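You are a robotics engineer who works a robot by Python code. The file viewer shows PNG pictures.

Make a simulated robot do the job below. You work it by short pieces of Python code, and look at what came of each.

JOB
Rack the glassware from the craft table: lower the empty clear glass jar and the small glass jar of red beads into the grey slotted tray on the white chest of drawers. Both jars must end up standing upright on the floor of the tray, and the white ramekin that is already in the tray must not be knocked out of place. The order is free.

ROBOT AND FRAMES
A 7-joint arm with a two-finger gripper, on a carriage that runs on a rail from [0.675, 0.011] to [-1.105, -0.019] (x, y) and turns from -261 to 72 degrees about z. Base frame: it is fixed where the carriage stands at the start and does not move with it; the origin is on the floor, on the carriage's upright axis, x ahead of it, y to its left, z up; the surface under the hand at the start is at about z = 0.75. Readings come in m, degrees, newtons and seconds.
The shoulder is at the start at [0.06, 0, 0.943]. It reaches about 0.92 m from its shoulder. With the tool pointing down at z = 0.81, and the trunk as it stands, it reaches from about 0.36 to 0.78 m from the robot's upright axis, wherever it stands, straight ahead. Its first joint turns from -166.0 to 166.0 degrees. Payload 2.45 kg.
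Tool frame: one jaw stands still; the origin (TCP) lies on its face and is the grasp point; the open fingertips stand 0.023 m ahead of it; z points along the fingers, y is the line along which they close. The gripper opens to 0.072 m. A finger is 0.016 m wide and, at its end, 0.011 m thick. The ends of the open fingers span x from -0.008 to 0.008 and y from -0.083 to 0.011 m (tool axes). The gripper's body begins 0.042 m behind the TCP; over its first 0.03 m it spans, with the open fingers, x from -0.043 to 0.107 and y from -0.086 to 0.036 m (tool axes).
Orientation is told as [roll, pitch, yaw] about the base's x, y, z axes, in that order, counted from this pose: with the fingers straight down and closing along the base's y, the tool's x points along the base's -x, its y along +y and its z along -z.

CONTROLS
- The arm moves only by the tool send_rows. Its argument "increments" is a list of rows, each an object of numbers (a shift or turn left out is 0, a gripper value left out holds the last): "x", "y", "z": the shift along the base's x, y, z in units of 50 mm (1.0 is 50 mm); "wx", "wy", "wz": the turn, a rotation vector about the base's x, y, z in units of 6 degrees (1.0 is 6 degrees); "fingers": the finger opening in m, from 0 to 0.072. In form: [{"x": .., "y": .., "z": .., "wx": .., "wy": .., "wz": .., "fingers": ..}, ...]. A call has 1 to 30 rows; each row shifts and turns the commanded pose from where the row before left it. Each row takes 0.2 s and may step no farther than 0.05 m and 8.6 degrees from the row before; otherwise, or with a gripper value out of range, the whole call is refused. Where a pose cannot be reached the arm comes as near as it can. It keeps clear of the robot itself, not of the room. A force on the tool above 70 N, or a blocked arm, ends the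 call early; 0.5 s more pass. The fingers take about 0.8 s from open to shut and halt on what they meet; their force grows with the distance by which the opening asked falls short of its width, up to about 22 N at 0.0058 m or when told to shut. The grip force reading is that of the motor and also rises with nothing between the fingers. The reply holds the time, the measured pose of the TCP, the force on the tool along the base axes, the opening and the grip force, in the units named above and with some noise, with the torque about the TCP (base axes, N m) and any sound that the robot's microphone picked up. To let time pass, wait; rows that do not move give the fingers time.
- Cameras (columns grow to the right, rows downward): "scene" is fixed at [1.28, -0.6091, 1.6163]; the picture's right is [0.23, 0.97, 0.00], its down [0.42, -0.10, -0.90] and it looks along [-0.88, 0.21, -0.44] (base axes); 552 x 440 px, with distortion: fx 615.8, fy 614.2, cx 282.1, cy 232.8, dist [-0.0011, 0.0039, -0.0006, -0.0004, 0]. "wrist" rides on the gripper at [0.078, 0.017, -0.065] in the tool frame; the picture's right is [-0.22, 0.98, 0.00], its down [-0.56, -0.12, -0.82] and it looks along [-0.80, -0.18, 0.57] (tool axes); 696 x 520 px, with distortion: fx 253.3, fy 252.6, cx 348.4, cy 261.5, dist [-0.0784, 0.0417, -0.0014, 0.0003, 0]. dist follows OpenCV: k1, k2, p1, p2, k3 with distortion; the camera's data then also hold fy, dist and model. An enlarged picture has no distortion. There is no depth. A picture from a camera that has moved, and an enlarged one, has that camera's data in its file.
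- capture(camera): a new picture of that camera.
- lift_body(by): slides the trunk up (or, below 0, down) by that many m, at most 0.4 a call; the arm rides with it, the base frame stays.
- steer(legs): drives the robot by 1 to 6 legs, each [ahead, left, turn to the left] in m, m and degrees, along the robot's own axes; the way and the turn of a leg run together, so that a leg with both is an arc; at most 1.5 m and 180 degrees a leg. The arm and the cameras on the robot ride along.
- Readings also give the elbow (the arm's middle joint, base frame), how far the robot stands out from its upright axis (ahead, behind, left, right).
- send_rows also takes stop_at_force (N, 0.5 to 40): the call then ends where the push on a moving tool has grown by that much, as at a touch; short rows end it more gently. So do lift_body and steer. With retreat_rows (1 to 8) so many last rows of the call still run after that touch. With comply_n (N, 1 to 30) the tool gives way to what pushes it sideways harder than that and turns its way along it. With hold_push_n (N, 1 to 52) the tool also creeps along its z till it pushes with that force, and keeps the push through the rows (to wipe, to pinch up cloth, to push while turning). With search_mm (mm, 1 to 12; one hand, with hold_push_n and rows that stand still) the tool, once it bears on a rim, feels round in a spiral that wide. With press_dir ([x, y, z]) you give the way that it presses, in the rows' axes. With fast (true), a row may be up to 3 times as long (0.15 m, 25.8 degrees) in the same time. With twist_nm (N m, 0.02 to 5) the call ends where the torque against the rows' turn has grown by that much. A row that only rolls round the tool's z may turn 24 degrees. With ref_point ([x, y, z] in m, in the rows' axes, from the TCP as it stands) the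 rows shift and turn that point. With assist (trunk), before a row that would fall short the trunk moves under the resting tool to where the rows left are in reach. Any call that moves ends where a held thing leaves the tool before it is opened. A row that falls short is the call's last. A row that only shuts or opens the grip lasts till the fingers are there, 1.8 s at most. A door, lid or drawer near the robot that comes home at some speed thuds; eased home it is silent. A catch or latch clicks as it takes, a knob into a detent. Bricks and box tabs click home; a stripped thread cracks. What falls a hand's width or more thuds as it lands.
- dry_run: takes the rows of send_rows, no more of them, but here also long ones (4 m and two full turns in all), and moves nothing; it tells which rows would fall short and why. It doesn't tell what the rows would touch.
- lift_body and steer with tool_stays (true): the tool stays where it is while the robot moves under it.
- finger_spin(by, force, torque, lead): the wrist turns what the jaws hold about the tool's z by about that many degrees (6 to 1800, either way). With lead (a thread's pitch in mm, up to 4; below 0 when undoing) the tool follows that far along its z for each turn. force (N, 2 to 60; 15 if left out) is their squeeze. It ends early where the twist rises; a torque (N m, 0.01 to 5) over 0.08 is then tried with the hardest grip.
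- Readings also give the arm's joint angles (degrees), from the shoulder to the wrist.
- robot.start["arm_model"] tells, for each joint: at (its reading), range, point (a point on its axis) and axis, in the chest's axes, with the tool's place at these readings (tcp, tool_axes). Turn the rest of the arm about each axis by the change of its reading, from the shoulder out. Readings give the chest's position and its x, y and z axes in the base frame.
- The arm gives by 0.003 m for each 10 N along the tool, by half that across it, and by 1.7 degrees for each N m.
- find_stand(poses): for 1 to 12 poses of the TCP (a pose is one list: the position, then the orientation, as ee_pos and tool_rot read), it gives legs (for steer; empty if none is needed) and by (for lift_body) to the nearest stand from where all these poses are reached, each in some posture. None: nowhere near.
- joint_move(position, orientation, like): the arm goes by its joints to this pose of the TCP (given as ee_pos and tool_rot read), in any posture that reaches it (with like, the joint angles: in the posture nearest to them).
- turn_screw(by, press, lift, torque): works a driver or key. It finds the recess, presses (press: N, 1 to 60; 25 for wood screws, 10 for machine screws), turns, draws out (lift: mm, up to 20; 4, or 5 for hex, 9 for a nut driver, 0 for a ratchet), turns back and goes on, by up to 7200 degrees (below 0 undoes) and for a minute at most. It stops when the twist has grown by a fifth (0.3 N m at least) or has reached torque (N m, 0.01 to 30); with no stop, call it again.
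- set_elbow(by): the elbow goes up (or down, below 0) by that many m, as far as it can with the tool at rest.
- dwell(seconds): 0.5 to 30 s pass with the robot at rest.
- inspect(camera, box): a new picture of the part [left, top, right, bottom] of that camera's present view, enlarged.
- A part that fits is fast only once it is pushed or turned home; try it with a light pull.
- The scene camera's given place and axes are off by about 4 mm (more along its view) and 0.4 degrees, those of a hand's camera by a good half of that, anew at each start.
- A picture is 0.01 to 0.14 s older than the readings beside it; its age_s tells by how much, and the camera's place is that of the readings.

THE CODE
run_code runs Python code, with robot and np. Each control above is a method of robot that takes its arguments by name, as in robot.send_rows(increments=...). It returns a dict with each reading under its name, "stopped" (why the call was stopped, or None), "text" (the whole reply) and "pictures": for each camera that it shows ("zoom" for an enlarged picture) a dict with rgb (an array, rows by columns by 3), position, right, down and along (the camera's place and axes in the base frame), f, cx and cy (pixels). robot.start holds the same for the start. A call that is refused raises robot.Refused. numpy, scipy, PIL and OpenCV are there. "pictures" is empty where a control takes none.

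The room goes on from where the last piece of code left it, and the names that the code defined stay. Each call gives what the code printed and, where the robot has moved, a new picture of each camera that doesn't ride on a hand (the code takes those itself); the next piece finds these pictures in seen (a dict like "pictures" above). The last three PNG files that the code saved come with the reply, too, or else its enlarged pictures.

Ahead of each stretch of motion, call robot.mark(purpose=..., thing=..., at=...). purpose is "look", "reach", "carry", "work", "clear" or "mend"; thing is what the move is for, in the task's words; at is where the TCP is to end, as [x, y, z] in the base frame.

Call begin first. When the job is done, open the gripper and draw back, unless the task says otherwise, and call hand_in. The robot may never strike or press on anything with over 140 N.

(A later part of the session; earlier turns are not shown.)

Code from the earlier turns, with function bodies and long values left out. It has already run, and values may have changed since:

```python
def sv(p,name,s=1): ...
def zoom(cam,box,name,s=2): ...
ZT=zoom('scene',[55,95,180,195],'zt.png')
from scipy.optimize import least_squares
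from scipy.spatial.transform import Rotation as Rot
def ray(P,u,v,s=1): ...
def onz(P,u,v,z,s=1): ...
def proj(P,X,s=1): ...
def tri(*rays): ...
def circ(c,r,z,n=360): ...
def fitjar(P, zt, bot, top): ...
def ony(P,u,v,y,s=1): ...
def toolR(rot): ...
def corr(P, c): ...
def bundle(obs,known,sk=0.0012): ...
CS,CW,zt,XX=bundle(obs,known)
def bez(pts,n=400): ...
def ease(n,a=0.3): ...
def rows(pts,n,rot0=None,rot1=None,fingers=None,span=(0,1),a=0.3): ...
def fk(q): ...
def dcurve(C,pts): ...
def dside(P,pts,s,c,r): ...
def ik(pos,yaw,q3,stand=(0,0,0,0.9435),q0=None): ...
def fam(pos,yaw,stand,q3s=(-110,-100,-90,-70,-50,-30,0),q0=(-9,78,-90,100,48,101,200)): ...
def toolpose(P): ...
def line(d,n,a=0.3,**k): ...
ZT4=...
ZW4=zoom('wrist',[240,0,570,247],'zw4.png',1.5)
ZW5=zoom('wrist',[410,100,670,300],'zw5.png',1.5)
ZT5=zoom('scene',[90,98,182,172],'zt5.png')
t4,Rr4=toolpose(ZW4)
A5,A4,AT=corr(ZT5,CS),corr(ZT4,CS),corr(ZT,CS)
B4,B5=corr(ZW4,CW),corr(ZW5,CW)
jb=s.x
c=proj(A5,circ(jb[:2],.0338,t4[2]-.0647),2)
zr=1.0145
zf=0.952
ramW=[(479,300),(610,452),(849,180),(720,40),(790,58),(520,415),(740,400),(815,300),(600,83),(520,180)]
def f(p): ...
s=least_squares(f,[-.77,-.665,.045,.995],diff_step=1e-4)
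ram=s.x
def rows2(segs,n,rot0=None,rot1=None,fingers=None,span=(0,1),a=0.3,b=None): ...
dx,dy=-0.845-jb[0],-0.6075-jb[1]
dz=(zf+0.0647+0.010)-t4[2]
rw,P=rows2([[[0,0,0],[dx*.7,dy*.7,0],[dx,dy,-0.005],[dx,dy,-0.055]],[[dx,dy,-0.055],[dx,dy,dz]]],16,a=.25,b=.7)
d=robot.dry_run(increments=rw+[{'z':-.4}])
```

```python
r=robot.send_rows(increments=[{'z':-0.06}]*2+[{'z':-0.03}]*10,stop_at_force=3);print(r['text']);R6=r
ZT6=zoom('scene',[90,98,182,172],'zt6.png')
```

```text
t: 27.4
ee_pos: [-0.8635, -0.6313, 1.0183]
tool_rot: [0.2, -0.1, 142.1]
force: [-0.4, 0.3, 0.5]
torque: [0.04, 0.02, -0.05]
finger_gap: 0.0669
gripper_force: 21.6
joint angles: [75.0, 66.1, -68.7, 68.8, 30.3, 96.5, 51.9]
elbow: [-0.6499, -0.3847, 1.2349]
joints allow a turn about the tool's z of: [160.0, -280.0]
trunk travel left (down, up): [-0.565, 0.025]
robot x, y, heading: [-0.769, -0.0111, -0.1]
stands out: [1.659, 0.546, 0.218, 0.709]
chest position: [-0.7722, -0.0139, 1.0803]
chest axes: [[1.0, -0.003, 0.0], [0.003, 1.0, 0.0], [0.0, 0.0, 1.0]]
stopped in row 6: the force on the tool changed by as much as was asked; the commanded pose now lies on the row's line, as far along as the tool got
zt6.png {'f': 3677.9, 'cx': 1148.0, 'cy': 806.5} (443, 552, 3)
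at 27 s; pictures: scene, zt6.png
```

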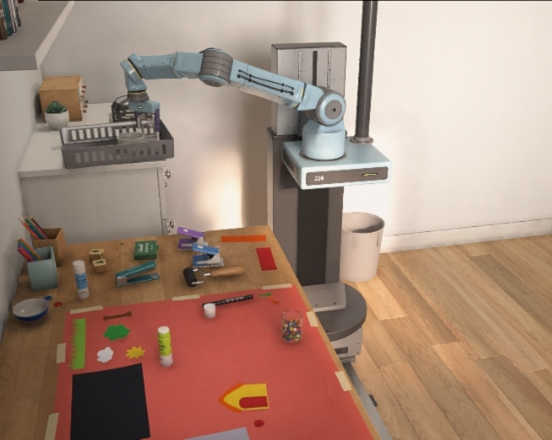

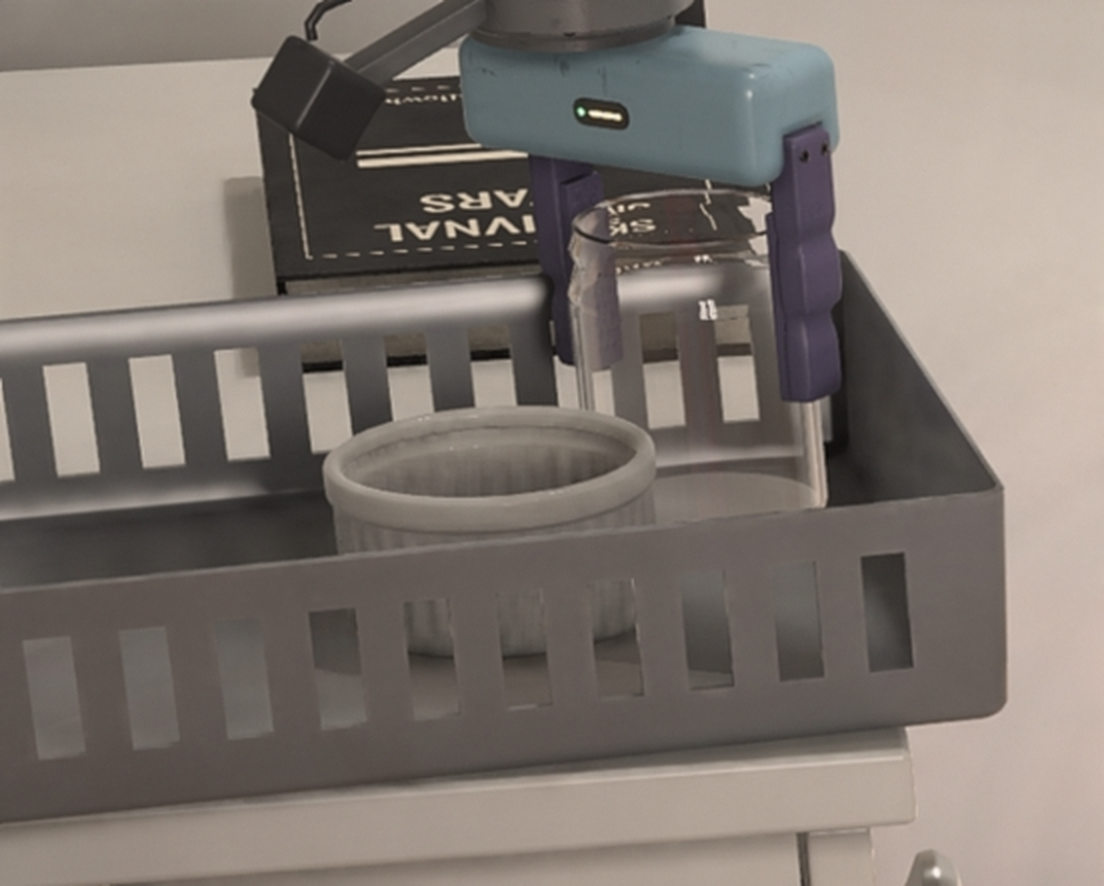

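```python
robot.mark(purpose='clear',thing='empty clear glass jar',at=[-0.865,-0.633,1.105])
o=np.array([-0.616,-0.788])*0.002/.05
rw=[{'fingers':0.072},{'x':float(o[0]),'y':float(o[1]),'z':0.02}]+rows2([[[0,0,0],[0,0,0.086]]],9,a=.6,b=.25)[0]
r=robot.send_rows(increments=rw);print(r['text']);R7=r
W7=robot.capture(camera='wrist')['pictures']['wrist'];sv(W7,'wrist.png',1.5)
ZT7=zoom('scene',[90,98,182,172],'zt7.png')
```

```text
t: 30.1
ee_pos: [-0.8652, -0.6336, 1.105]
tool_rot: [0.3, -0.1, 142.1]
force: [1.1, -0.6, -0.4]
torque: [0.0, 0.01, -0.01]
finger_gap: 0.072
gripper_force: 0.2
joint angles: [77.7, 60.0, -68.6, 60.2, 19.5, 107.2, 52.1]
elbow: [-0.6697, -0.3724, 1.2743]
joints allow a turn about the tool's z of: [160.0, -260.0]
trunk travel left (down, up): [-0.565, 0.025]
robot x, y, heading: [-0.769, -0.0111, -0.1]
stands out: [1.659, 0.546, 0.219, 0.711]
chest position: [-0.7722, -0.0139, 1.0803]
chest axes: [[1.0, -0.003, 0.0], [0.003, 1.0, 0.0], [0.0, 0.0, 1.0]]
zt7.png {'f': 3677.9, 'cx': 1148.0, 'cy': 806.5} (443, 552, 3)
at 30 s; pictures: scene, wrist.png, zt7.png
```

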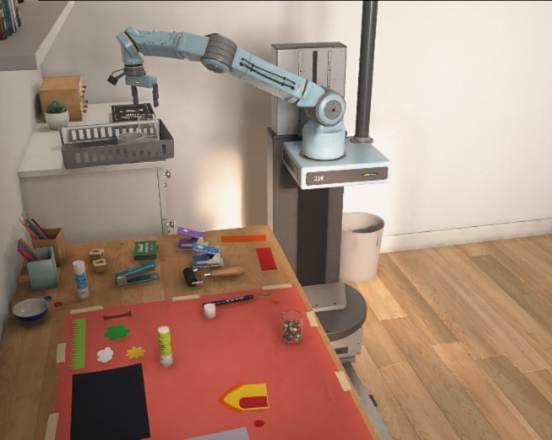

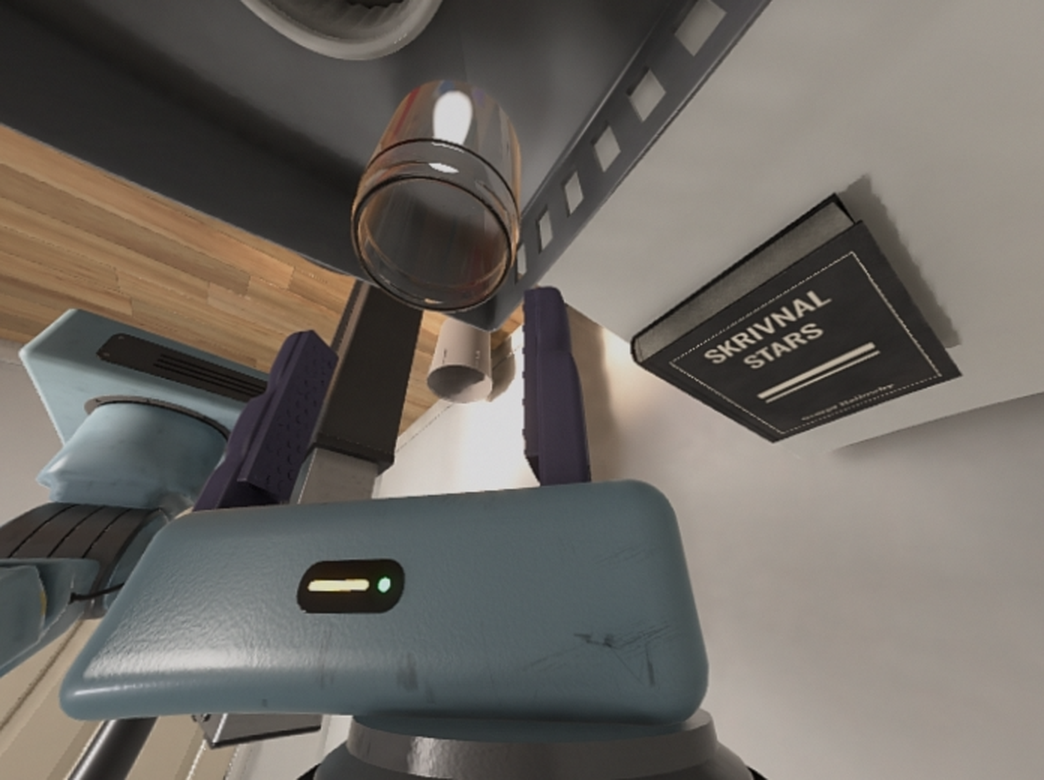

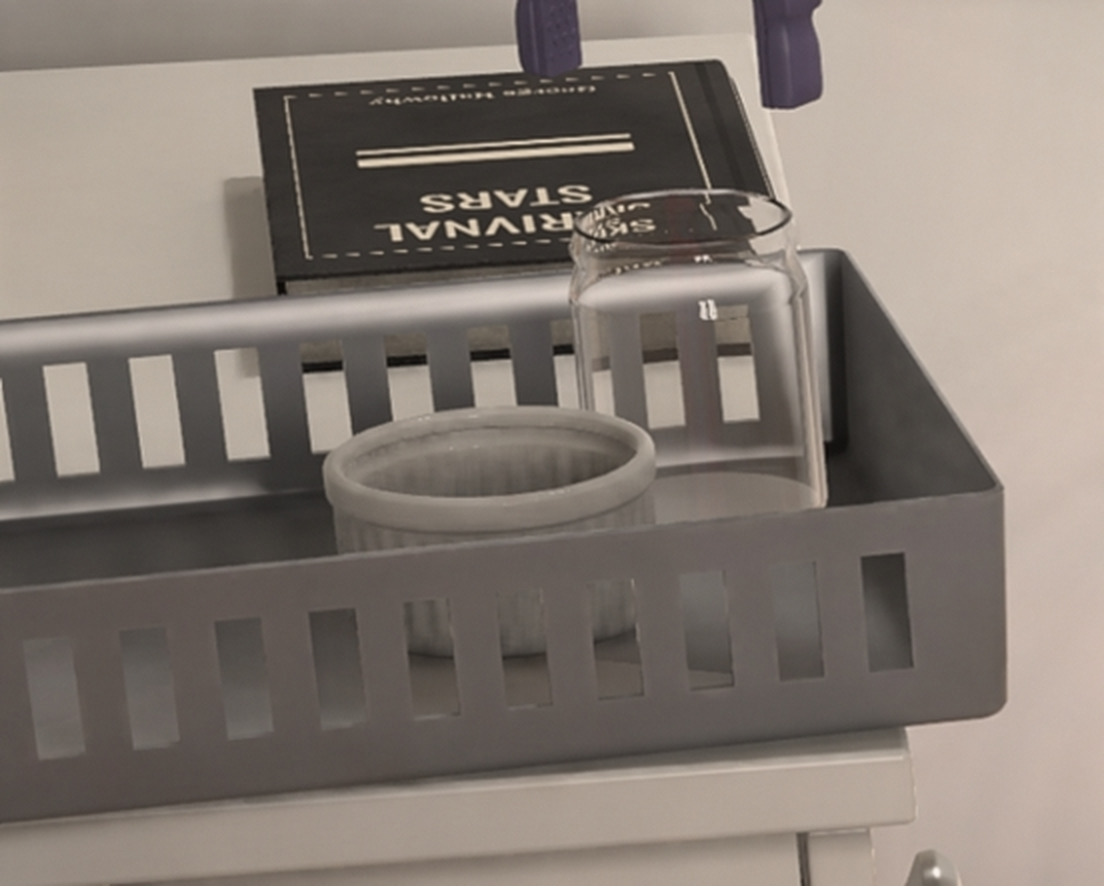

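```python
st=(-0.50,-0.008,0,1.081)
fam([0.095,-0.307,0.795],55,st,q3s=(-100,-90,-80,-70,-60,-50),q0=(-9,100,-100,70,48,120,170))
fam([-0.72,-0.579,1.09],55,st,q3s=(-90,-70,-50),q0=(95,70,-90,60,20,120,120))
fam([-0.72,-0.579,1.0],55,st,q3s=(-90,-70,-50),q0=(95,70,-90,60,20,120,120))
```

```text
-- [0.095, -0.307, 0.795] 55 (-0.5, -0.008, 0, 1.081)
   [  -4.  108. -100.   77.   71.  117.  196.] 0.0 [-0.0506 -0.0153  0.9607]
   [ -5. 102. -90.  77.  68. 106. 200.] 0.0 [-0.0407 -0.011   0.999 ]
   [ -4.  95. -80.  77.  64.  95. 203.] 0.0 [-0.0345 -0.014   1.0393]
   [ -3.  89. -70.  77.  59.  84. 208.] 0.0 [-0.0327 -0.0244  1.0786]
   [  0.  83. -60.  77.  54.  74. 213.] 0.0 [-0.0351 -0.0412  1.1144]
   [  4.  77. -50.  77.  47.  65. 219.] 0.0 [-0.0411 -0.0627  1.145 ]
-- [-0.72, -0.579, 1.09] 55 (-0.5, -0.008, 0, 1.081)
   [ 87.  71. -90.  63.  31. 122. 112.] 0.0 [-0.458  -0.3934  1.2127]
   [ 89.  61. -70.  63.  22. 106. 126.] 0.0 [-0.4689 -0.3704  1.2654]
   [ 94.  53. -50.  63.  10.  95. 138.] 0.0 [-0.4943 -0.3453  1.3034]
-- [-0.72, -0.579, 1.0] 55 (-0.5, -0.008, 0, 1.081)
   [ 85.  80. -90.  70.  42. 115. 112.] 0.0 [-0.4426 -0.4089  1.1548]
   [ 87.  68. -70.  70.  33.  96. 125.] 0.0 [-0.4557 -0.3911  1.2195]
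   [ 93.  59. -50.  70.  21.  83. 138.] 0.0 [-0.4864 -0.3676  1.2673]
at 30 s; pictures: none, as the robot has not moved
```

```python
def ty(yaw): return np.array([-np.sin(np.radians(yaw)),np.cos(np.radians(yaw)),0])
yB=135;preB=np.array([0.117,-0.323,0.860])+0.030*ty(yB)
robot.mark(purpose='reach',thing='small glass jar of red beads',at=[float(preB[0]),float(preB[1]),0.795])
r=robot.steer(legs=[[0.28,0.0047,0]]);print(r['text'])
p=np.array(r['ee_pos'])
rw,P=rows2([[p,[-0.25,-0.58,1.12],preB+[-0.02,-0.02,0.17],preB]],23,r['tool_rot'],[0,0,yB],a=.25,b=.4)
print(P[::2])
d=robot.dry_run(increments=rw+[{'z':-1.3}]);print(d['text'])
if r['stopped'] is None and 'every row' in d['text']:
    r=robot.send_rows(increments=rw);print(r['text']);R8=r
    ZW8=zoom('wrist',[190,70,420,250],'zw8.png',1.5)
    ZB8=zoom('scene',[240,265,350,355],'zb8.png')
```

```text
t: 32.4
ee_pos: [-0.5876, -0.6291, 1.1046]
tool_rot: [0.2, -0.1, 141.7]
force: [0.2, -0.5, 0.2]
torque: [-0.01, -0.01, 0.03]
finger_gap: 0.072
gripper_force: 0.0
joint angles: [77.7, 60.1, -68.6, 60.2, 19.6, 107.2, 52.1]
elbow: [-0.3915, -0.3678, 1.2715]
trunk travel left (down, up): [-0.565, 0.025]
robot x, y, heading: [-0.4937, -0.0076, -0.6]
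stands out: [1.378, 0.827, 0.218, 0.711]
chest position: [-0.4899, -0.0078, 1.0823]
chest axes: [[1.0, -0.0077, 0.0], [0.0077, 1.0, 0.0001], [0.0, -0.0001, 1.0]]
[[-0.5876 -0.6291  1.1046]
 [-0.5627 -0.6252  1.1055]
 [-0.4957 -0.6118  1.1062]
 [-0.4073 -0.5882  1.1028]
 [-0.3182 -0.5584  1.094 ]
 [-0.2315 -0.524   1.0795]
 [-0.1477 -0.486   1.0584]
 [-0.0678 -0.4453  1.0293]
 [ 0.0046 -0.4045  0.9898]
 [ 0.0589 -0.3706  0.9416]
 [ 0.0875 -0.3509  0.8938]
 [ 0.0953 -0.3447  0.864 ]]
every row is in reach
t: 38.1
ee_pos: [0.0969, -0.3436, 0.8588]
tool_rot: [0.2, 0.0, 135.3]
force: [0.0, -0.6, -0.6]
torque: [0.01, 0.01, 0.0]
finger_gap: 0.072
gripper_force: 0.1
joint angles: [-0.8, 89.0, -81.6, 75.6, 56.7, 98.6, 119.6]
elbow: [-0.0246, -0.0443, 1.0822]
joints allow a turn about the tool's z of: [60.0, -360.0]
trunk travel left (down, up): [-0.565, 0.025]
robot x, y, heading: [-0.4867, -0.0037, -0.5]
stands out: [1.377, 0.828, 0.219, 0.428]
chest position: [-0.4894, -0.0077, 1.0825]
chest axes: [[1.0, -0.0077, 0.0], [0.0077, 1.0, 0.0], [0.0, 0.0, 1.0]]
zw8.png {'f': 700.3, 'cx': 472.7, 'cy': 549.0} (517, 696, 3)
zb8.png {'f': 3020.8, 'cx': 212.5, 'cy': -158.4} (443, 552, 3)
at 38 s; pictures: scene, zw8.png, zb8.png
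```

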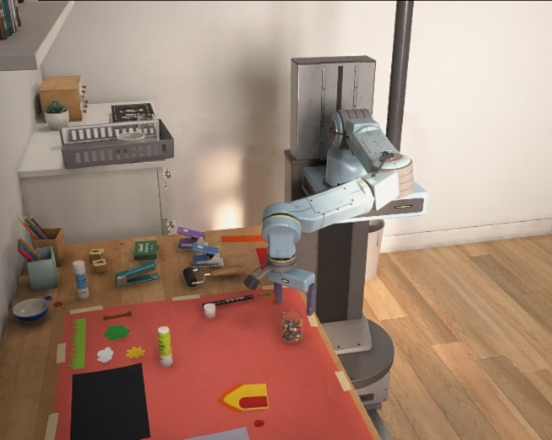

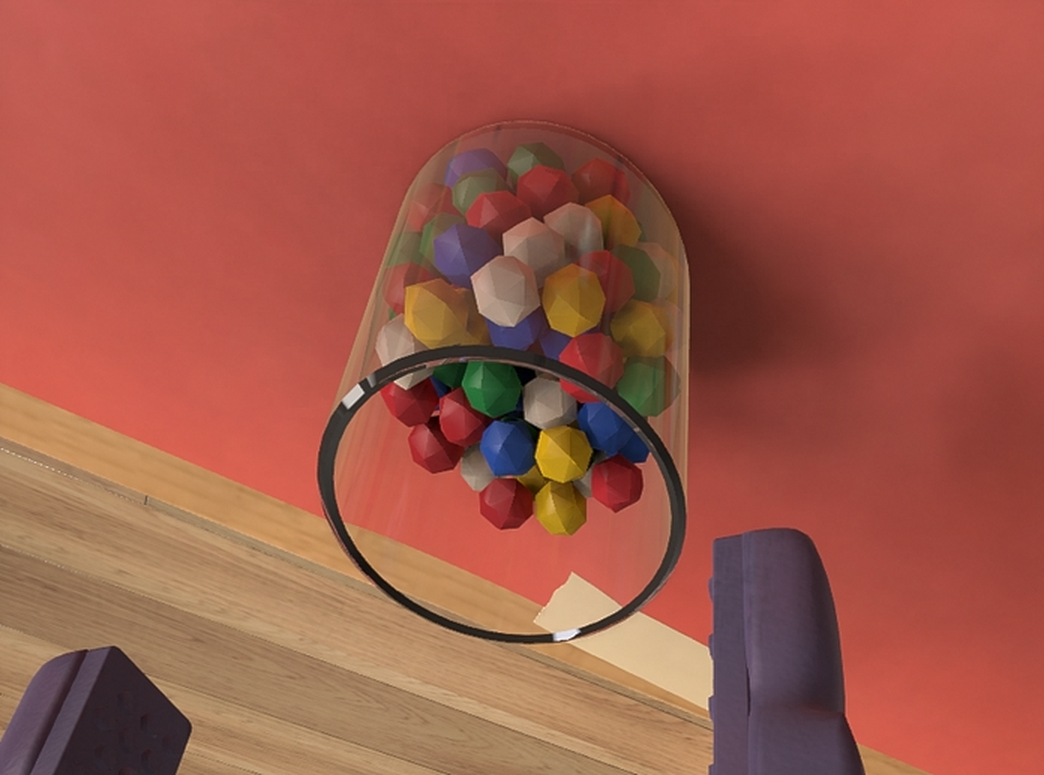

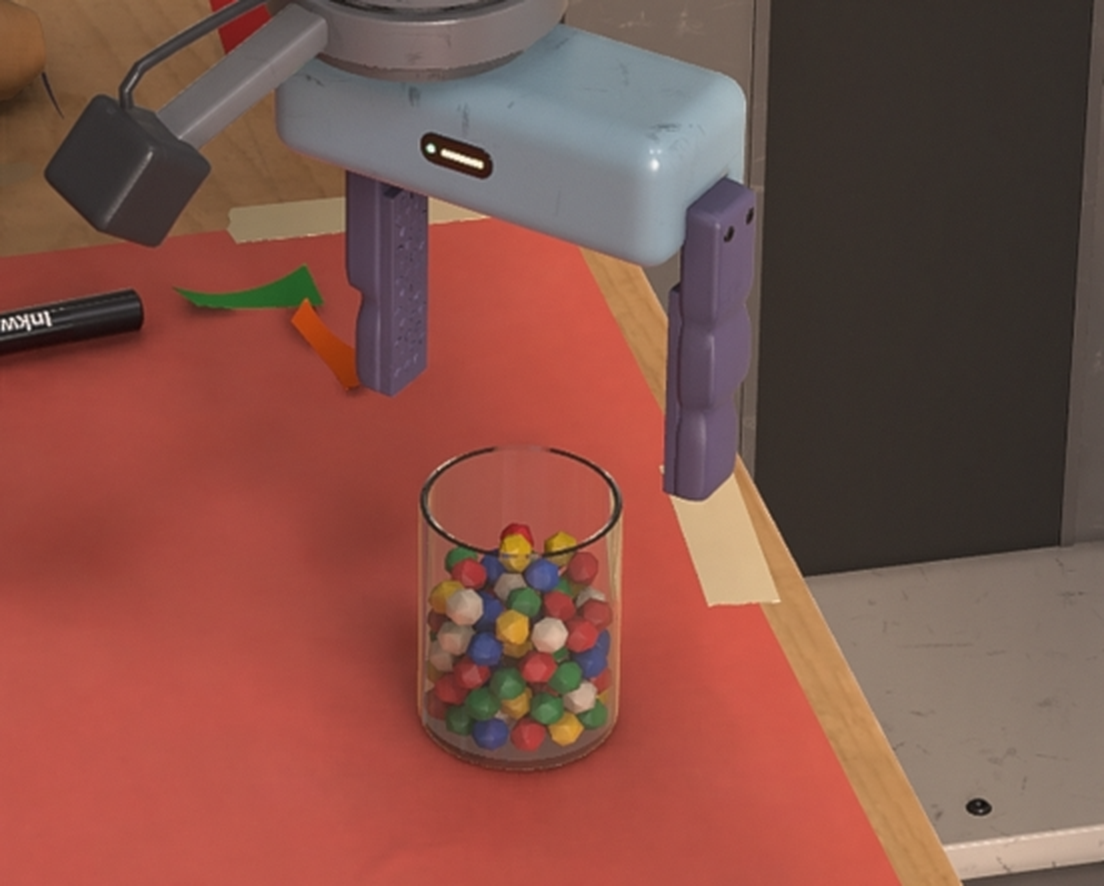

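```python
t8,Rr8=toolpose(ZW8);print(t8)
rim8=[(317,472),(470,345),(687,515),(535,645),(370,375),(620,399),(370,580),(640,610)]
side8=[(689,300),(688,450),(395,222),(350,355)]
bot8=[(530,120),(450,143),(620,151)]
for name,cw in (('raw',np.zeros(6)),('corr',CW)):
    Q=corr(ZW8,cw)
    def f(p):
        x,y,rb,h=p
        return np.r_[dcurve(proj(Q,circ((x,y),rb,.75+h,1440),1.5),rim8),dside(Q,side8,1.5,(x,y),rb)*6000,dcurve(proj(Q,circ((x,y),rb,.751,1440),1.5),bot8)]
    s=least_squares(f,[0.117,-0.323,0.0242,0.061],diff_step=1e-4);print(name,s.x,s.fun.round(1))
    print(' jar in tool',Rr8.T@(np.r_[s.x[:2],.75+s.x[3]]-t8))
```

```text
[ 0.0942 -0.3447  0.8598]
raw [ 0.1117 -0.3207  0.024   0.0603] [ 0.4  0.5  0.8  0.3  0.  -1.8 -1.3 -0.3 -0.5  0.7  1.1  0.5 -0.2 -1.2  1.1]
 jar in tool [-0.0043 -0.0295  0.0494]
corr [ 0.1127 -0.3209  0.0243  0.0609] [ 0.6  0.8  0.3  0.5  0.6 -2.2 -1.2 -0.3  0.   0.5  0.2  0.5 -0.1 -1.8  1.5]
 jar in tool [-0.0034 -0.0301  0.0488]
at 38 s; pictures: none, as the robot has not moved
```

```python
dl=Rr8@np.array([-0.0037,-0.0025,0]);dl[2]=0;dz=0.795-t8[2]
robot.mark(purpose='reach',thing='small glass jar of red beads',at=(t8+dl+[0,0,dz]).tolist())
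rw,P=rows2([[[0,0,0],dl+[0,0,-0.008],dl+[0,0,-0.022]],[dl+[0,0,-0.022],dl+[0,0,dz]]],7,fingers=0.060,a=.3,b=.5)
r=robot.send_rows(increments=rw);print(r['text'])
if r['stopped'] is None and np.linalg.norm(r['force'])<3:
    e=Rr8@np.array([0,-0.0025,0])/.05
    r=robot.send_rows(increments=[{'x':float(e[0]),'y':float(e[1]),'fingers':0.053},{'fingers':0.040},{},{}]);print(r['text']);R9=r
ZW9=zoom('wrist',[150,110,430,350],'zw9.png',1.5)
ZB9=zoom('scene',[240,275,350,365],'zb9.png')
```

```text
t: 39.8
ee_pos: [0.0962, -0.3419, 0.7953]
tool_rot: [0.2, 0.0, 134.9]
force: [1.2, 0.4, -1.1]
torque: [0.02, 0.0, -0.01]
finger_gap: 0.0604
gripper_force: 0.1
joint angles: [-0.7, 95.7, -80.7, 73.9, 64.2, 95.1, 122.0]
elbow: [-0.0258, -0.044, 1.0353]
joints allow a turn about the tool's z of: [60.0, -360.0]
trunk travel left (down, up): [-0.565, 0.025]
robot x, y, heading: [-0.4867, -0.0037, -0.5]
stands out: [1.377, 0.828, 0.219, 0.424]
chest position: [-0.4888, -0.0084, 1.0834]
chest axes: [[1.0, -0.0077, -0.0001], [0.0077, 1.0, 0.0], [0.0001, 0.0, 1.0]]
t: 40.9
ee_pos: [0.0952, -0.3391, 0.7951]
tool_rot: [0.0, 0.1, 134.9]
force: [-0.2, -1.2, 2.0]
mean force: [-0.01, -0.5, 1.29]
torque: [0.0, -0.06, 0.03]
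finger_gap: 0.0471
gripper_force: 21.6
joint angles: [-1.0, 95.6, -80.6, 74.3, 64.4, 95.0, 122.0]
elbow: [-0.0219, -0.0432, 1.0372]
joints allow a turn about the tool's z of: [60.0, -360.0]
trunk travel left (down, up): [-0.565, 0.025]
robot x, y, heading: [-0.4867, -0.0037, -0.5]
stands out: [1.377, 0.828, 0.219, 0.422]
chest position: [-0.489, -0.0083, 1.0835]
chest axes: [[1.0, -0.0077, 0.0001], [0.0077, 1.0, 0.0], [-0.0001, 0.0, 1.0]]
zw9.png {'f': 524.9, 'cx': 474.7, 'cy': 325.4} (517, 696, 3)
zb9.png {'f': 3020.8, 'cx': 212.5, 'cy': -207.7} (443, 552, 3)
at 42 s; pictures: scene, zw9.png, zb9.png
```

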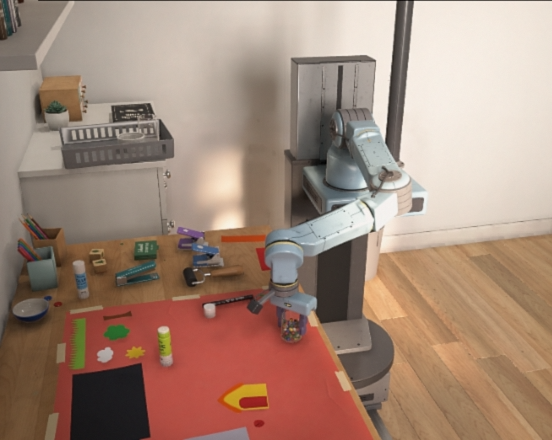

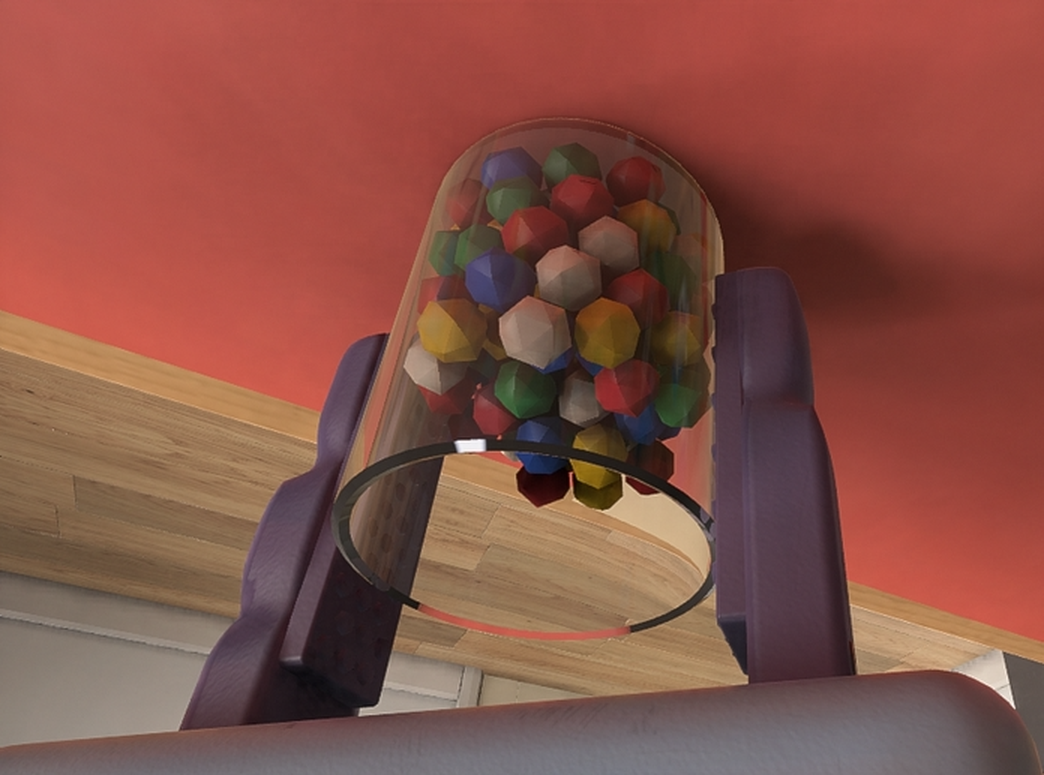

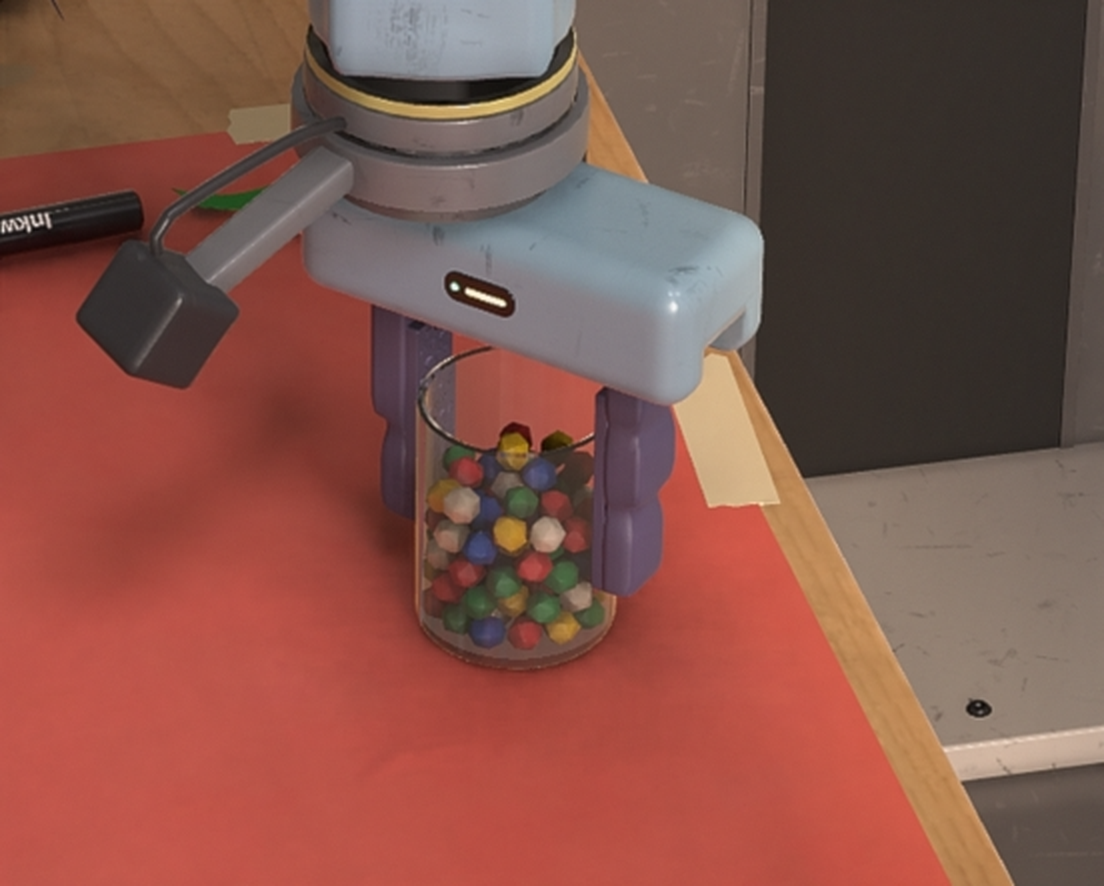

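```python
t9,Rr9=toolpose(ZW9);print(t9)
yP=66;cB=np.array([-0.7047,-0.593,0]);hov=cB+0.024*ty(yP)+[0,0,1.08]
rw,P=rows2([[t9,t9+[0,0,0.2],[-0.33,-0.52,1.2],hov+[0,0,0.10],hov]],30,R9['tool_rot'],[0,0,yP],span=(0.04,0.95),a=.25,b=.35)
print(P[::2],np.linalg.norm(np.diff(P,axis=0),axis=1).max())
d=robot.dry_run(increments=rw);print(d['text'])
if 'every row' in d['text']:
    robot.mark(purpose='carry',thing='small glass jar of red beads',at=[float(hov[0]),float(hov[1]),0.999])
    r=robot.send_rows(increments=rw);print(r['text']);R10=r
    ZW10=zoom('wrist',[110,0,510,300],'zw10.png',1.5)
    ZT10=zoom('scene',[90,98,182,172],'zt10.png')
```

```text
[ 0.0954 -0.3394  0.7962]
[[ 0.0954 -0.3394  0.7962]
 [ 0.0941 -0.3399  0.8141]
 [ 0.0791 -0.3461  0.8618]
 [ 0.0375 -0.3624  0.9213]
 [-0.0241 -0.3855  0.9761]
 [-0.0938 -0.4103  1.0211]
 [-0.168  -0.4354  1.0581]
 [-0.2454 -0.4603  1.0883]
 [-0.325  -0.4845  1.1124]
 [-0.4065 -0.5079  1.1302]
 [-0.4895 -0.5302  1.1413]
 [-0.5712 -0.5505  1.1441]
 [-0.6438 -0.567   1.1367]
 [-0.6983 -0.5781  1.1183]
 [-0.7241 -0.5828  1.0925]
 [-0.7266 -0.5832  1.08  ]] 0.0433396073649822
every row is in reach
t: 48.4
ee_pos: [-0.7268, -0.5833, 1.0786]
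tool_rot: [-0.1, -0.2, 66.4]
force: [0.5, 0.1, -0.8]
torque: [0.01, 0.04, -0.01]
finger_gap: 0.0471
gripper_force: 21.8
joint angles: [89.5, 67.9, -80.3, 60.4, 28.4, 113.8, 107.1]
elbow: [-0.465, -0.3898, 1.2271]
joints allow a turn about the tool's z of: [100.0, -330.0]
trunk travel left (down, up): [-0.565, 0.025]
robot x, y, heading: [-0.4867, -0.0037, -0.5]
stands out: [1.377, 0.828, 0.218, 0.669]
chest position: [-0.4902, -0.0077, 1.0807]
chest axes: [[1.0, -0.0077, 0.0], [0.0077, 1.0, 0.0], [0.0, 0.0, 1.0]]
zw10.png {'f': 421.3, 'cx': 415.3, 'cy': 449.8} (517, 696, 3)
zt10.png {'f': 3677.9, 'cx': 1148.0, 'cy': 806.5} (443, 552, 3)
at 48 s; pictures: scene, zw10.png, zt10.png
```

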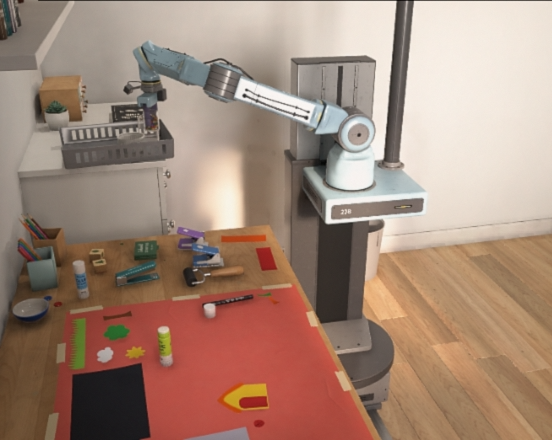

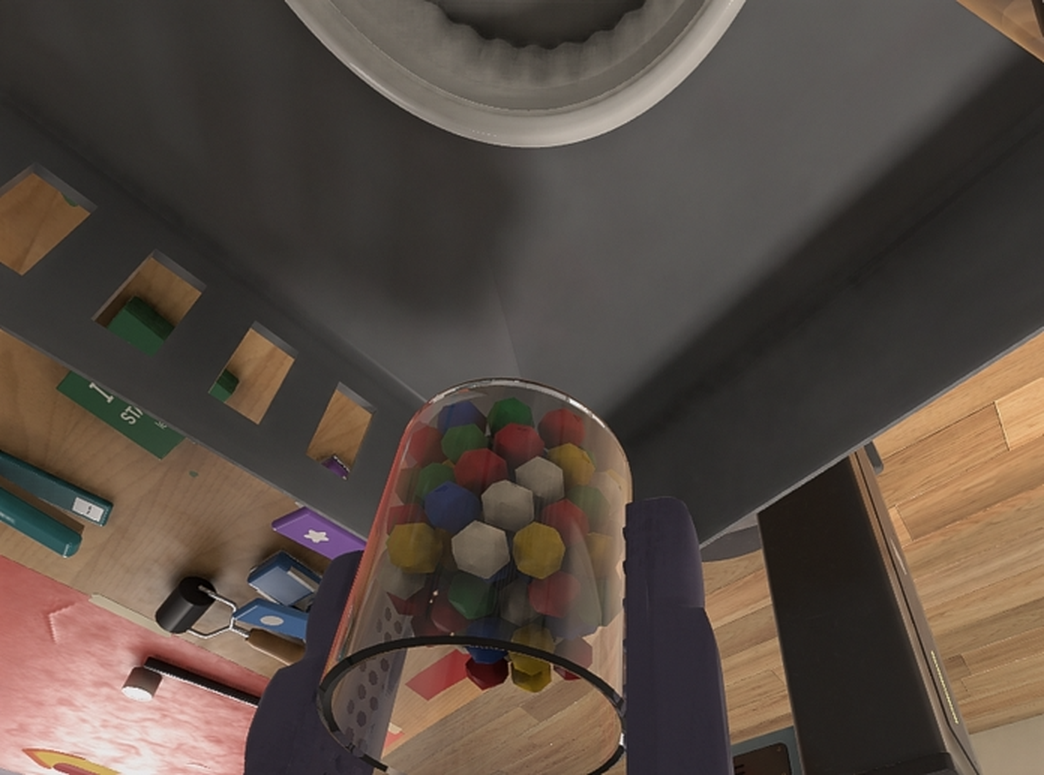

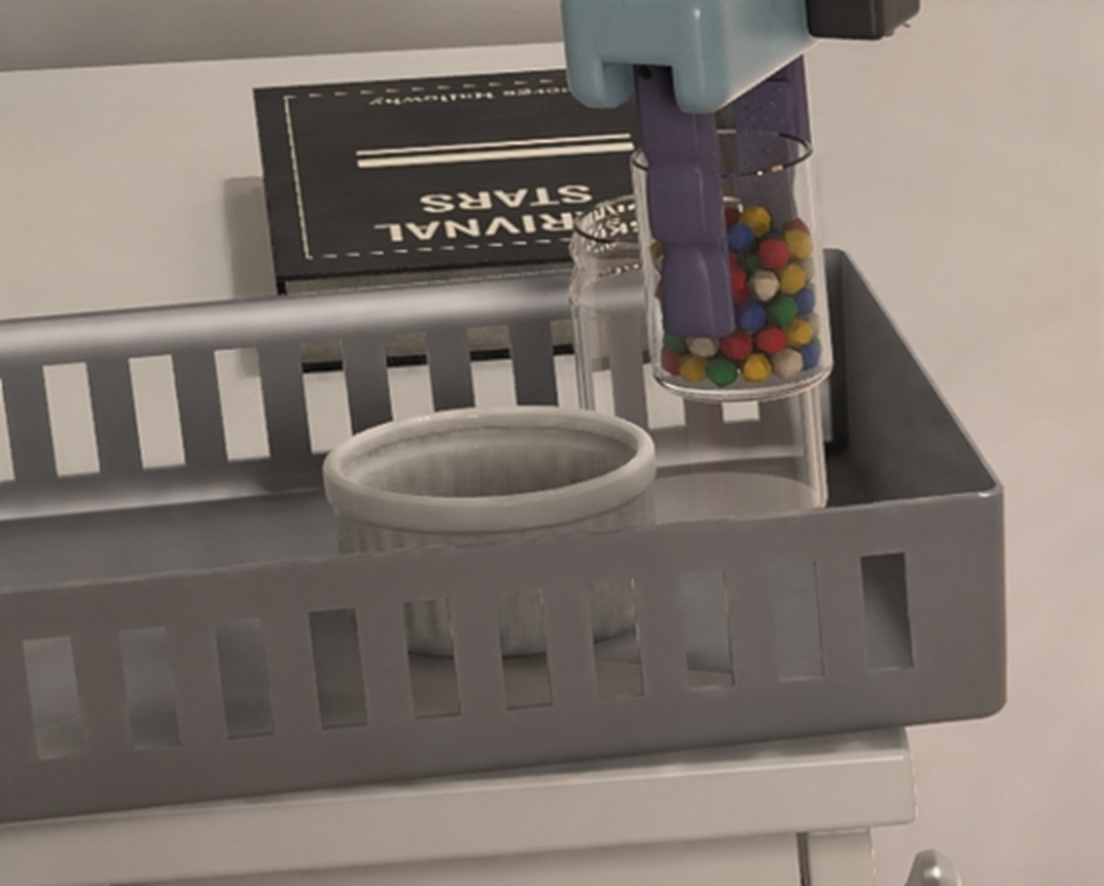

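```python
t10,Rr10=toolpose(ZW10);Q=corr(ZW10,CW)
c=(t10+Rr10@[0,-0.024,0])[:2];mf=(t10+Rr10@[0.008,-0.070,0])[:2];mf2=(t10+Rr10@[-0.008,-0.070,0])[:2]
def dl2(p,a,b):
    t=(b-a)/np.linalg.norm(b-a);return abs(t[0]*(p-a)[1]-t[1]*(p-a)[0])
n1,n2=[onz(Q,*uv,zr,1.5)[:2] for uv in [(0,322),(360,535)]];f1,f2=[onz(Q,*uv,zr,1.5)[:2] for uv in [(703,541),(1043,320)]]
cn,cf=dl2(c,n1,n2)-.0243,dl2(c,f1,f2)-.0243
cr=min(np.linalg.norm(onz(Q,*uv,.9974,1.5)[:2]-c) for uv in [(400,106),(470,140),(530,148),(600,135),(670,90)])-.0243
print(t10,c,cn,cf,cr,dl2(mf,n1,n2),dl2(mf2,n1,n2))
if min(cn,cf,cr)>0.018 and dl2(mf2,n1,n2)>0.005:
    dz=(0.9536+0.0455+0.007)-t10[2]
    r=robot.send_rows(increments=rows2([[[0,0,0],[0,0,dz]]],8,a=.3,b=.6)[0]);print(r['text'])
    if r['stopped'] is None and r['force'][2]<1.5:
        r=robot.send_rows(increments=[{'z':-0.03}]*9,stop_at_force=2.5);print(r['text']);R11=r
    ZW11=zoom('wrist',[110,40,510,340],'zw11.png',1.5)
    ZT11=zoom('scene',[90,98,182,172],'zt11.png')
```

```text
[-0.7278 -0.5836  1.0795] [-0.7058 -0.5932] 0.035461893444935486 0.03256150063518892 0.02274298682201378 0.02395171925348564 0.01593850303038367
t: 50.4
ee_pos: [-0.7248, -0.5829, 1.0042]
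tool_rot: [-0.1, -0.2, 66.4]
force: [1.0, 0.1, -1.3]
torque: [0.02, 0.02, -0.01]
finger_gap: 0.0471
gripper_force: 22.0
joint angles: [87.7, 73.5, -79.1, 66.3, 37.1, 105.4, 108.1]
elbow: [-0.4541, -0.4006, 1.1903]
joints allow a turn about the tool's z of: [100.0, -340.0]
trunk travel left (down, up): [-0.565, 0.025]
robot x, y, heading: [-0.4867, -0.0037, -0.5]
stands out: [1.377, 0.828, 0.219, 0.67]
chest position: [-0.4901, -0.0077, 1.0807]
chest axes: [[1.0, -0.0077, 0.0], [0.0077, 1.0, 0.0], [0.0, 0.0, 1.0]]
t: 52.2
ee_pos: [-0.7239, -0.5812, 0.9991]
tool_rot: [-0.1, -0.2, 66.4]
force: [-0.8, 0.1, 1.1]
torque: [-0.01, 0.06, 0.02]
finger_gap: 0.0471
gripper_force: 21.5
joint angles: [87.5, 73.9, -78.9, 67.0, 37.7, 104.7, 108.0]
elbow: [-0.4544, -0.4017, 1.189]
joints allow a turn about the tool's z of: [100.0, -340.0]
trunk travel left (down, up): [-0.565, 0.025]
robot x, y, heading: [-0.4867, -0.0037, -0.5]
stands out: [1.377, 0.828, 0.218, 0.669]
chest position: [-0.4901, -0.0077, 1.0806]
chest axes: [[1.0, -0.0077, 0.0], [0.0077, 1.0, 0.0], [0.0, 0.0, 1.0]]
stopped in row 7: the force on the tool changed by as much as was asked; the commanded pose now lies on the row's line, as far along as the tool got
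zw11.png {'f': 420.2, 'cx': 415.3, 'cy': 380.8} (517, 696, 3)
zt11.png {'f': 3677.9, 'cx': 1148.0, 'cy': 806.5} (443, 552, 3)
at 52 s; pictures: scene, zw11.png, zt11.png
```

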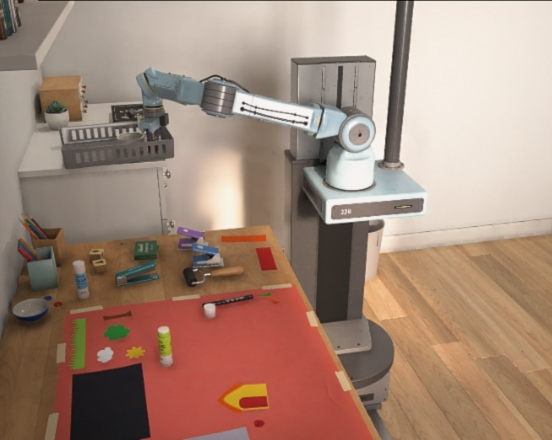

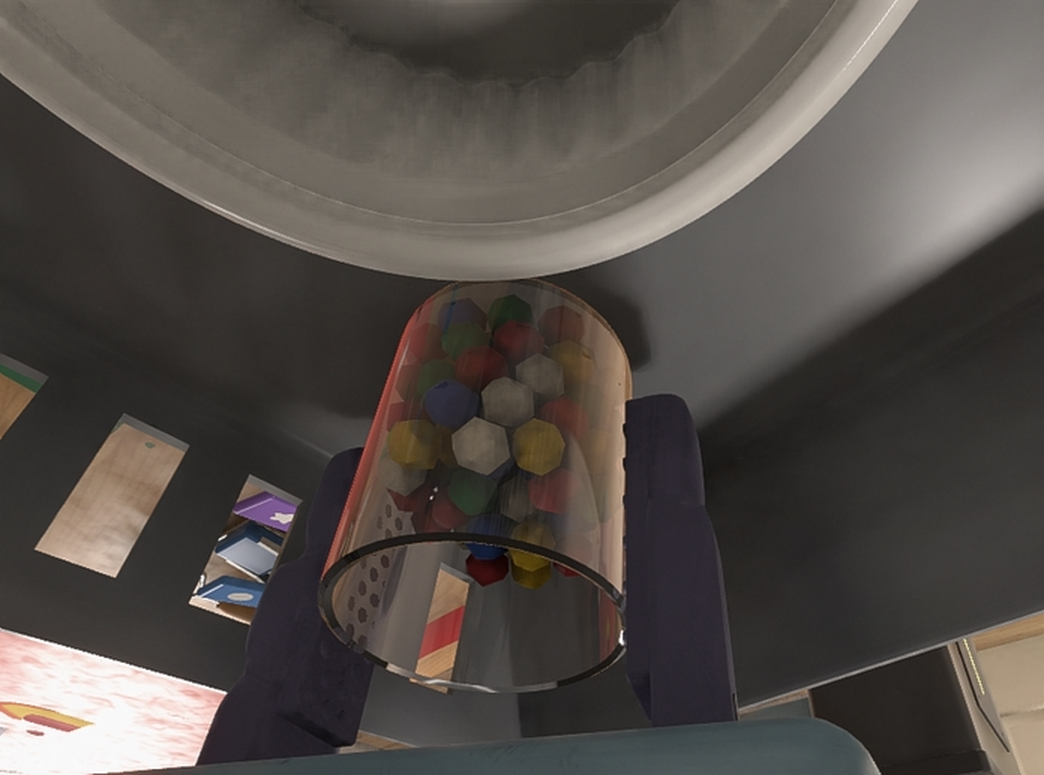

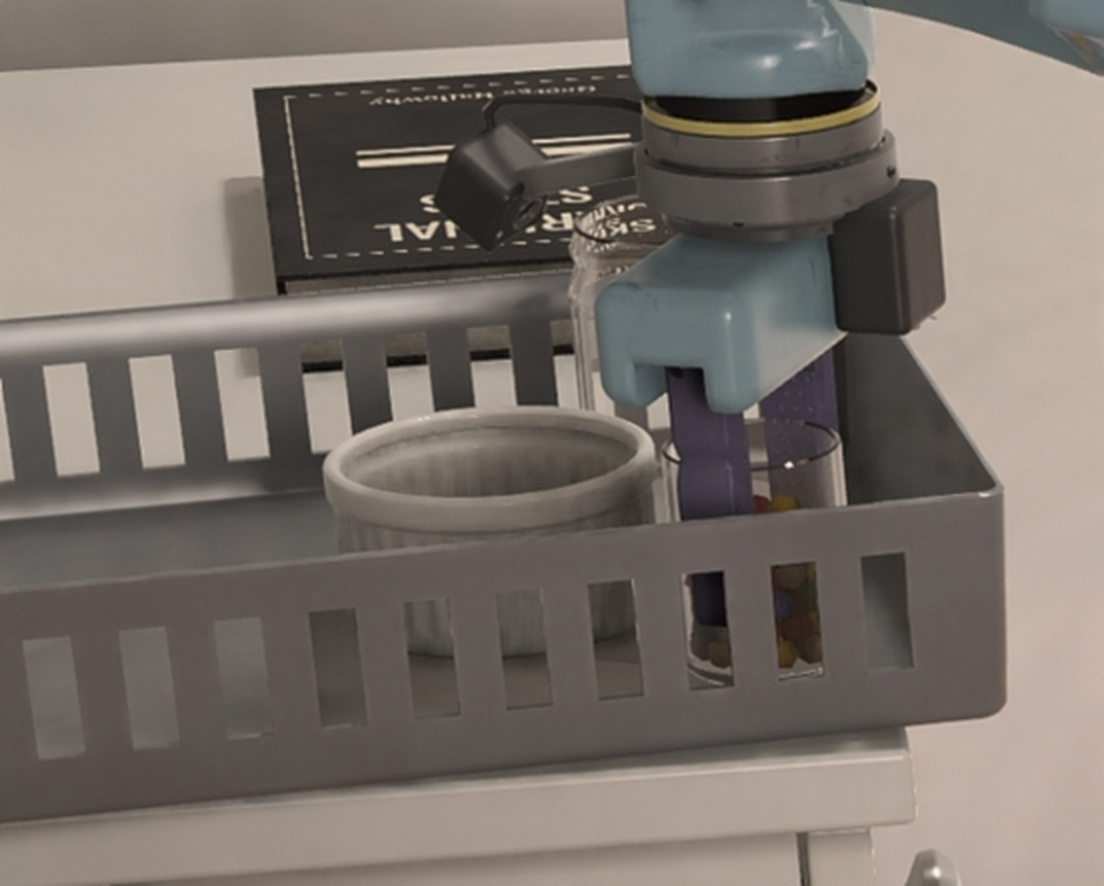

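```python
robot.mark(purpose='clear',thing='small glass jar of red beads',at=[-0.727,-0.58,1.17])
o=ty(66)*0.0035/.05
up=rows2([[[0,0,0],[0,0,0.17]]],11,a=.55,b=.3)[0]
for q in up[7:]:q['fingers']=0.072
r=robot.send_rows(increments=[{'fingers':0.056},{'x':float(o[0]),'y':float(o[1]),'z':0.02}]+up);print(r['text'])
W12=robot.capture(camera='wrist')['pictures']['wrist'];sv(W12,'wrist.png',1.5)
ZT12=zoom('scene',[55,95,180,195],'zt12.png')
```

```text
t: 56.0
ee_pos: [-0.7271, -0.5815, 1.1705]
tool_rot: [0.1, -0.2, 66.0]
force: [-0.1, -0.1, 0.4]
torque: [0.02, 0.04, 0.03]
finger_gap: 0.0723
gripper_force: 0.1
joint angles: [94.9, 60.8, -76.8, 47.2, 15.6, 125.6, 107.8]
elbow: [-0.498, -0.3608, 1.2716]
joints allow a turn about the tool's z of: [90.0, -320.0]
trunk travel left (down, up): [-0.565, 0.025]
robot x, y, heading: [-0.4867, -0.0037, -0.5]
stands out: [1.377, 0.828, 0.219, 0.668]
chest position: [-0.4901, -0.0077, 1.0807]
chest axes: [[1.0, -0.0077, 0.0], [0.0077, 1.0, 0.0], [0.0, 0.0, 1.0]]
zt12.png {'f': 2719.5, 'cx': 1002.5, 'cy': 609.8} (443, 552, 3)
at 56 s; pictures: scene, wrist.png, zt12.png
```

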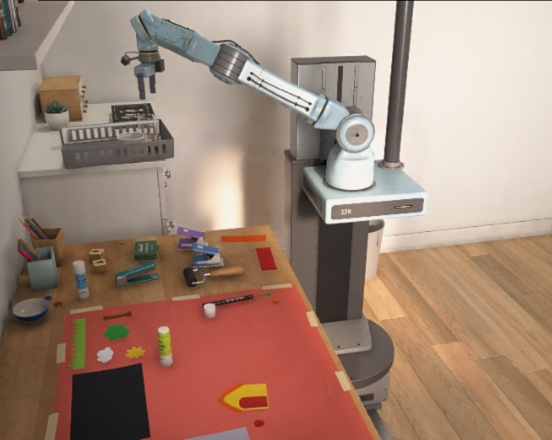

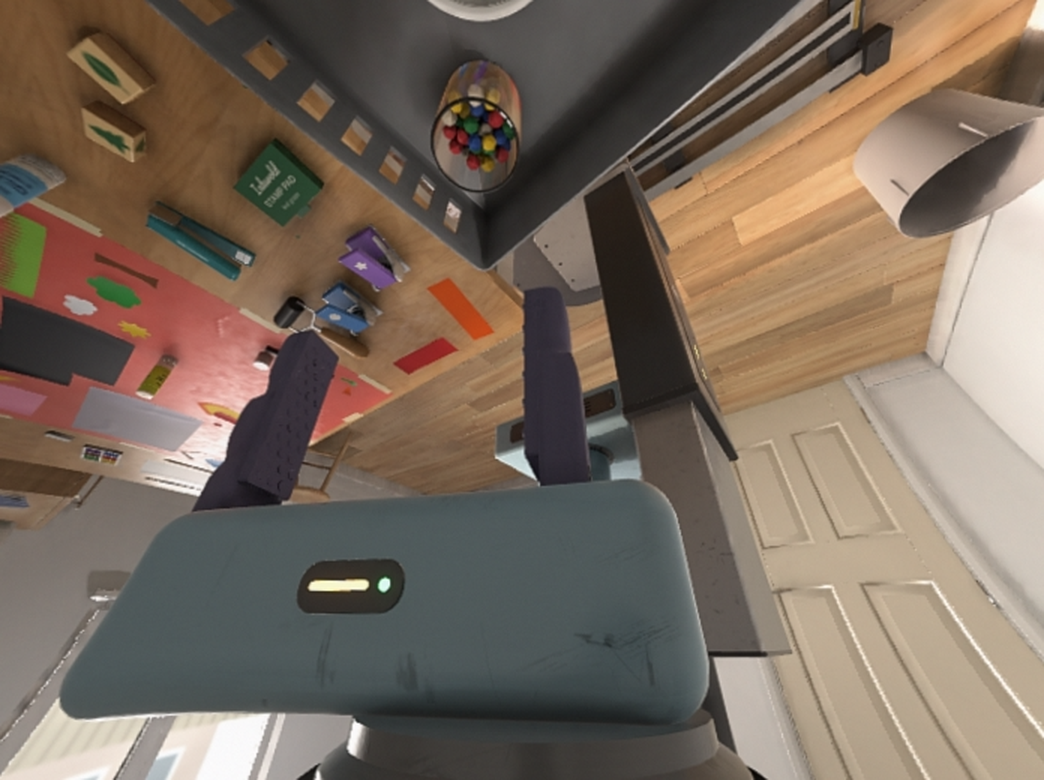

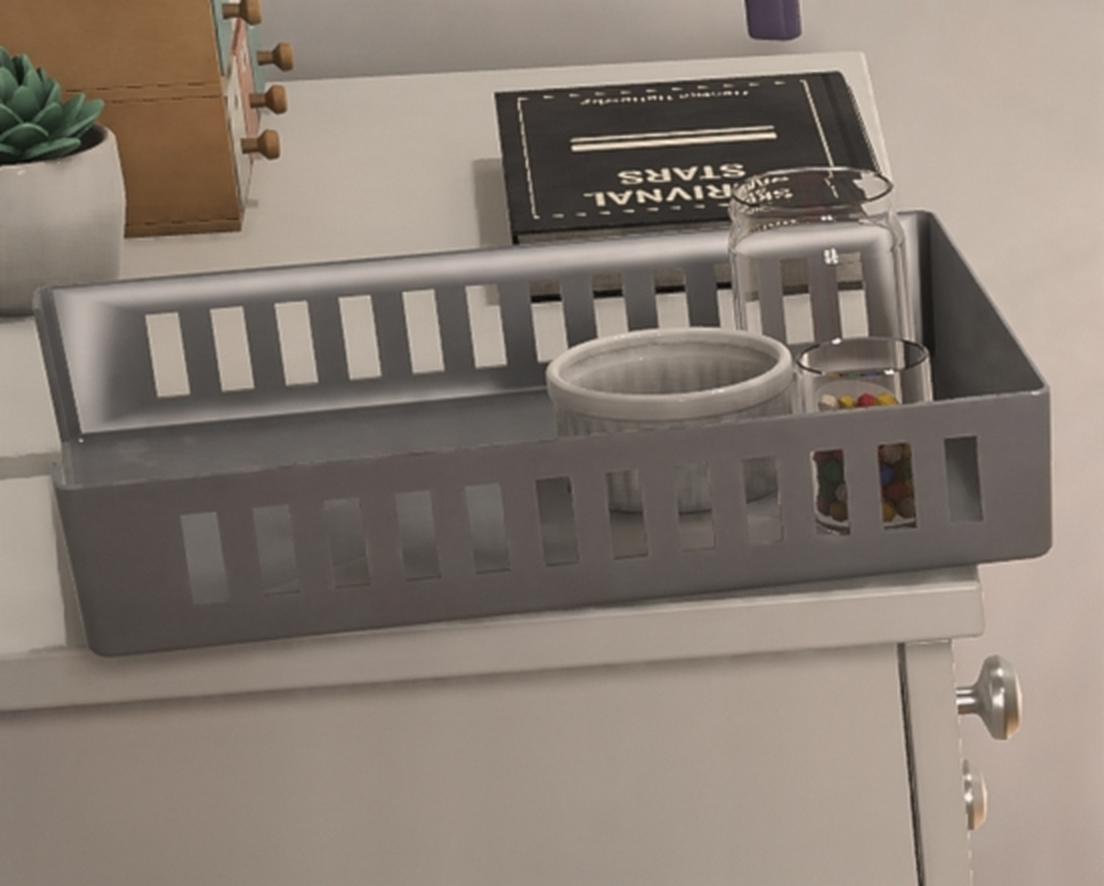

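Request:
hand_in()

```text
Handed in.
```

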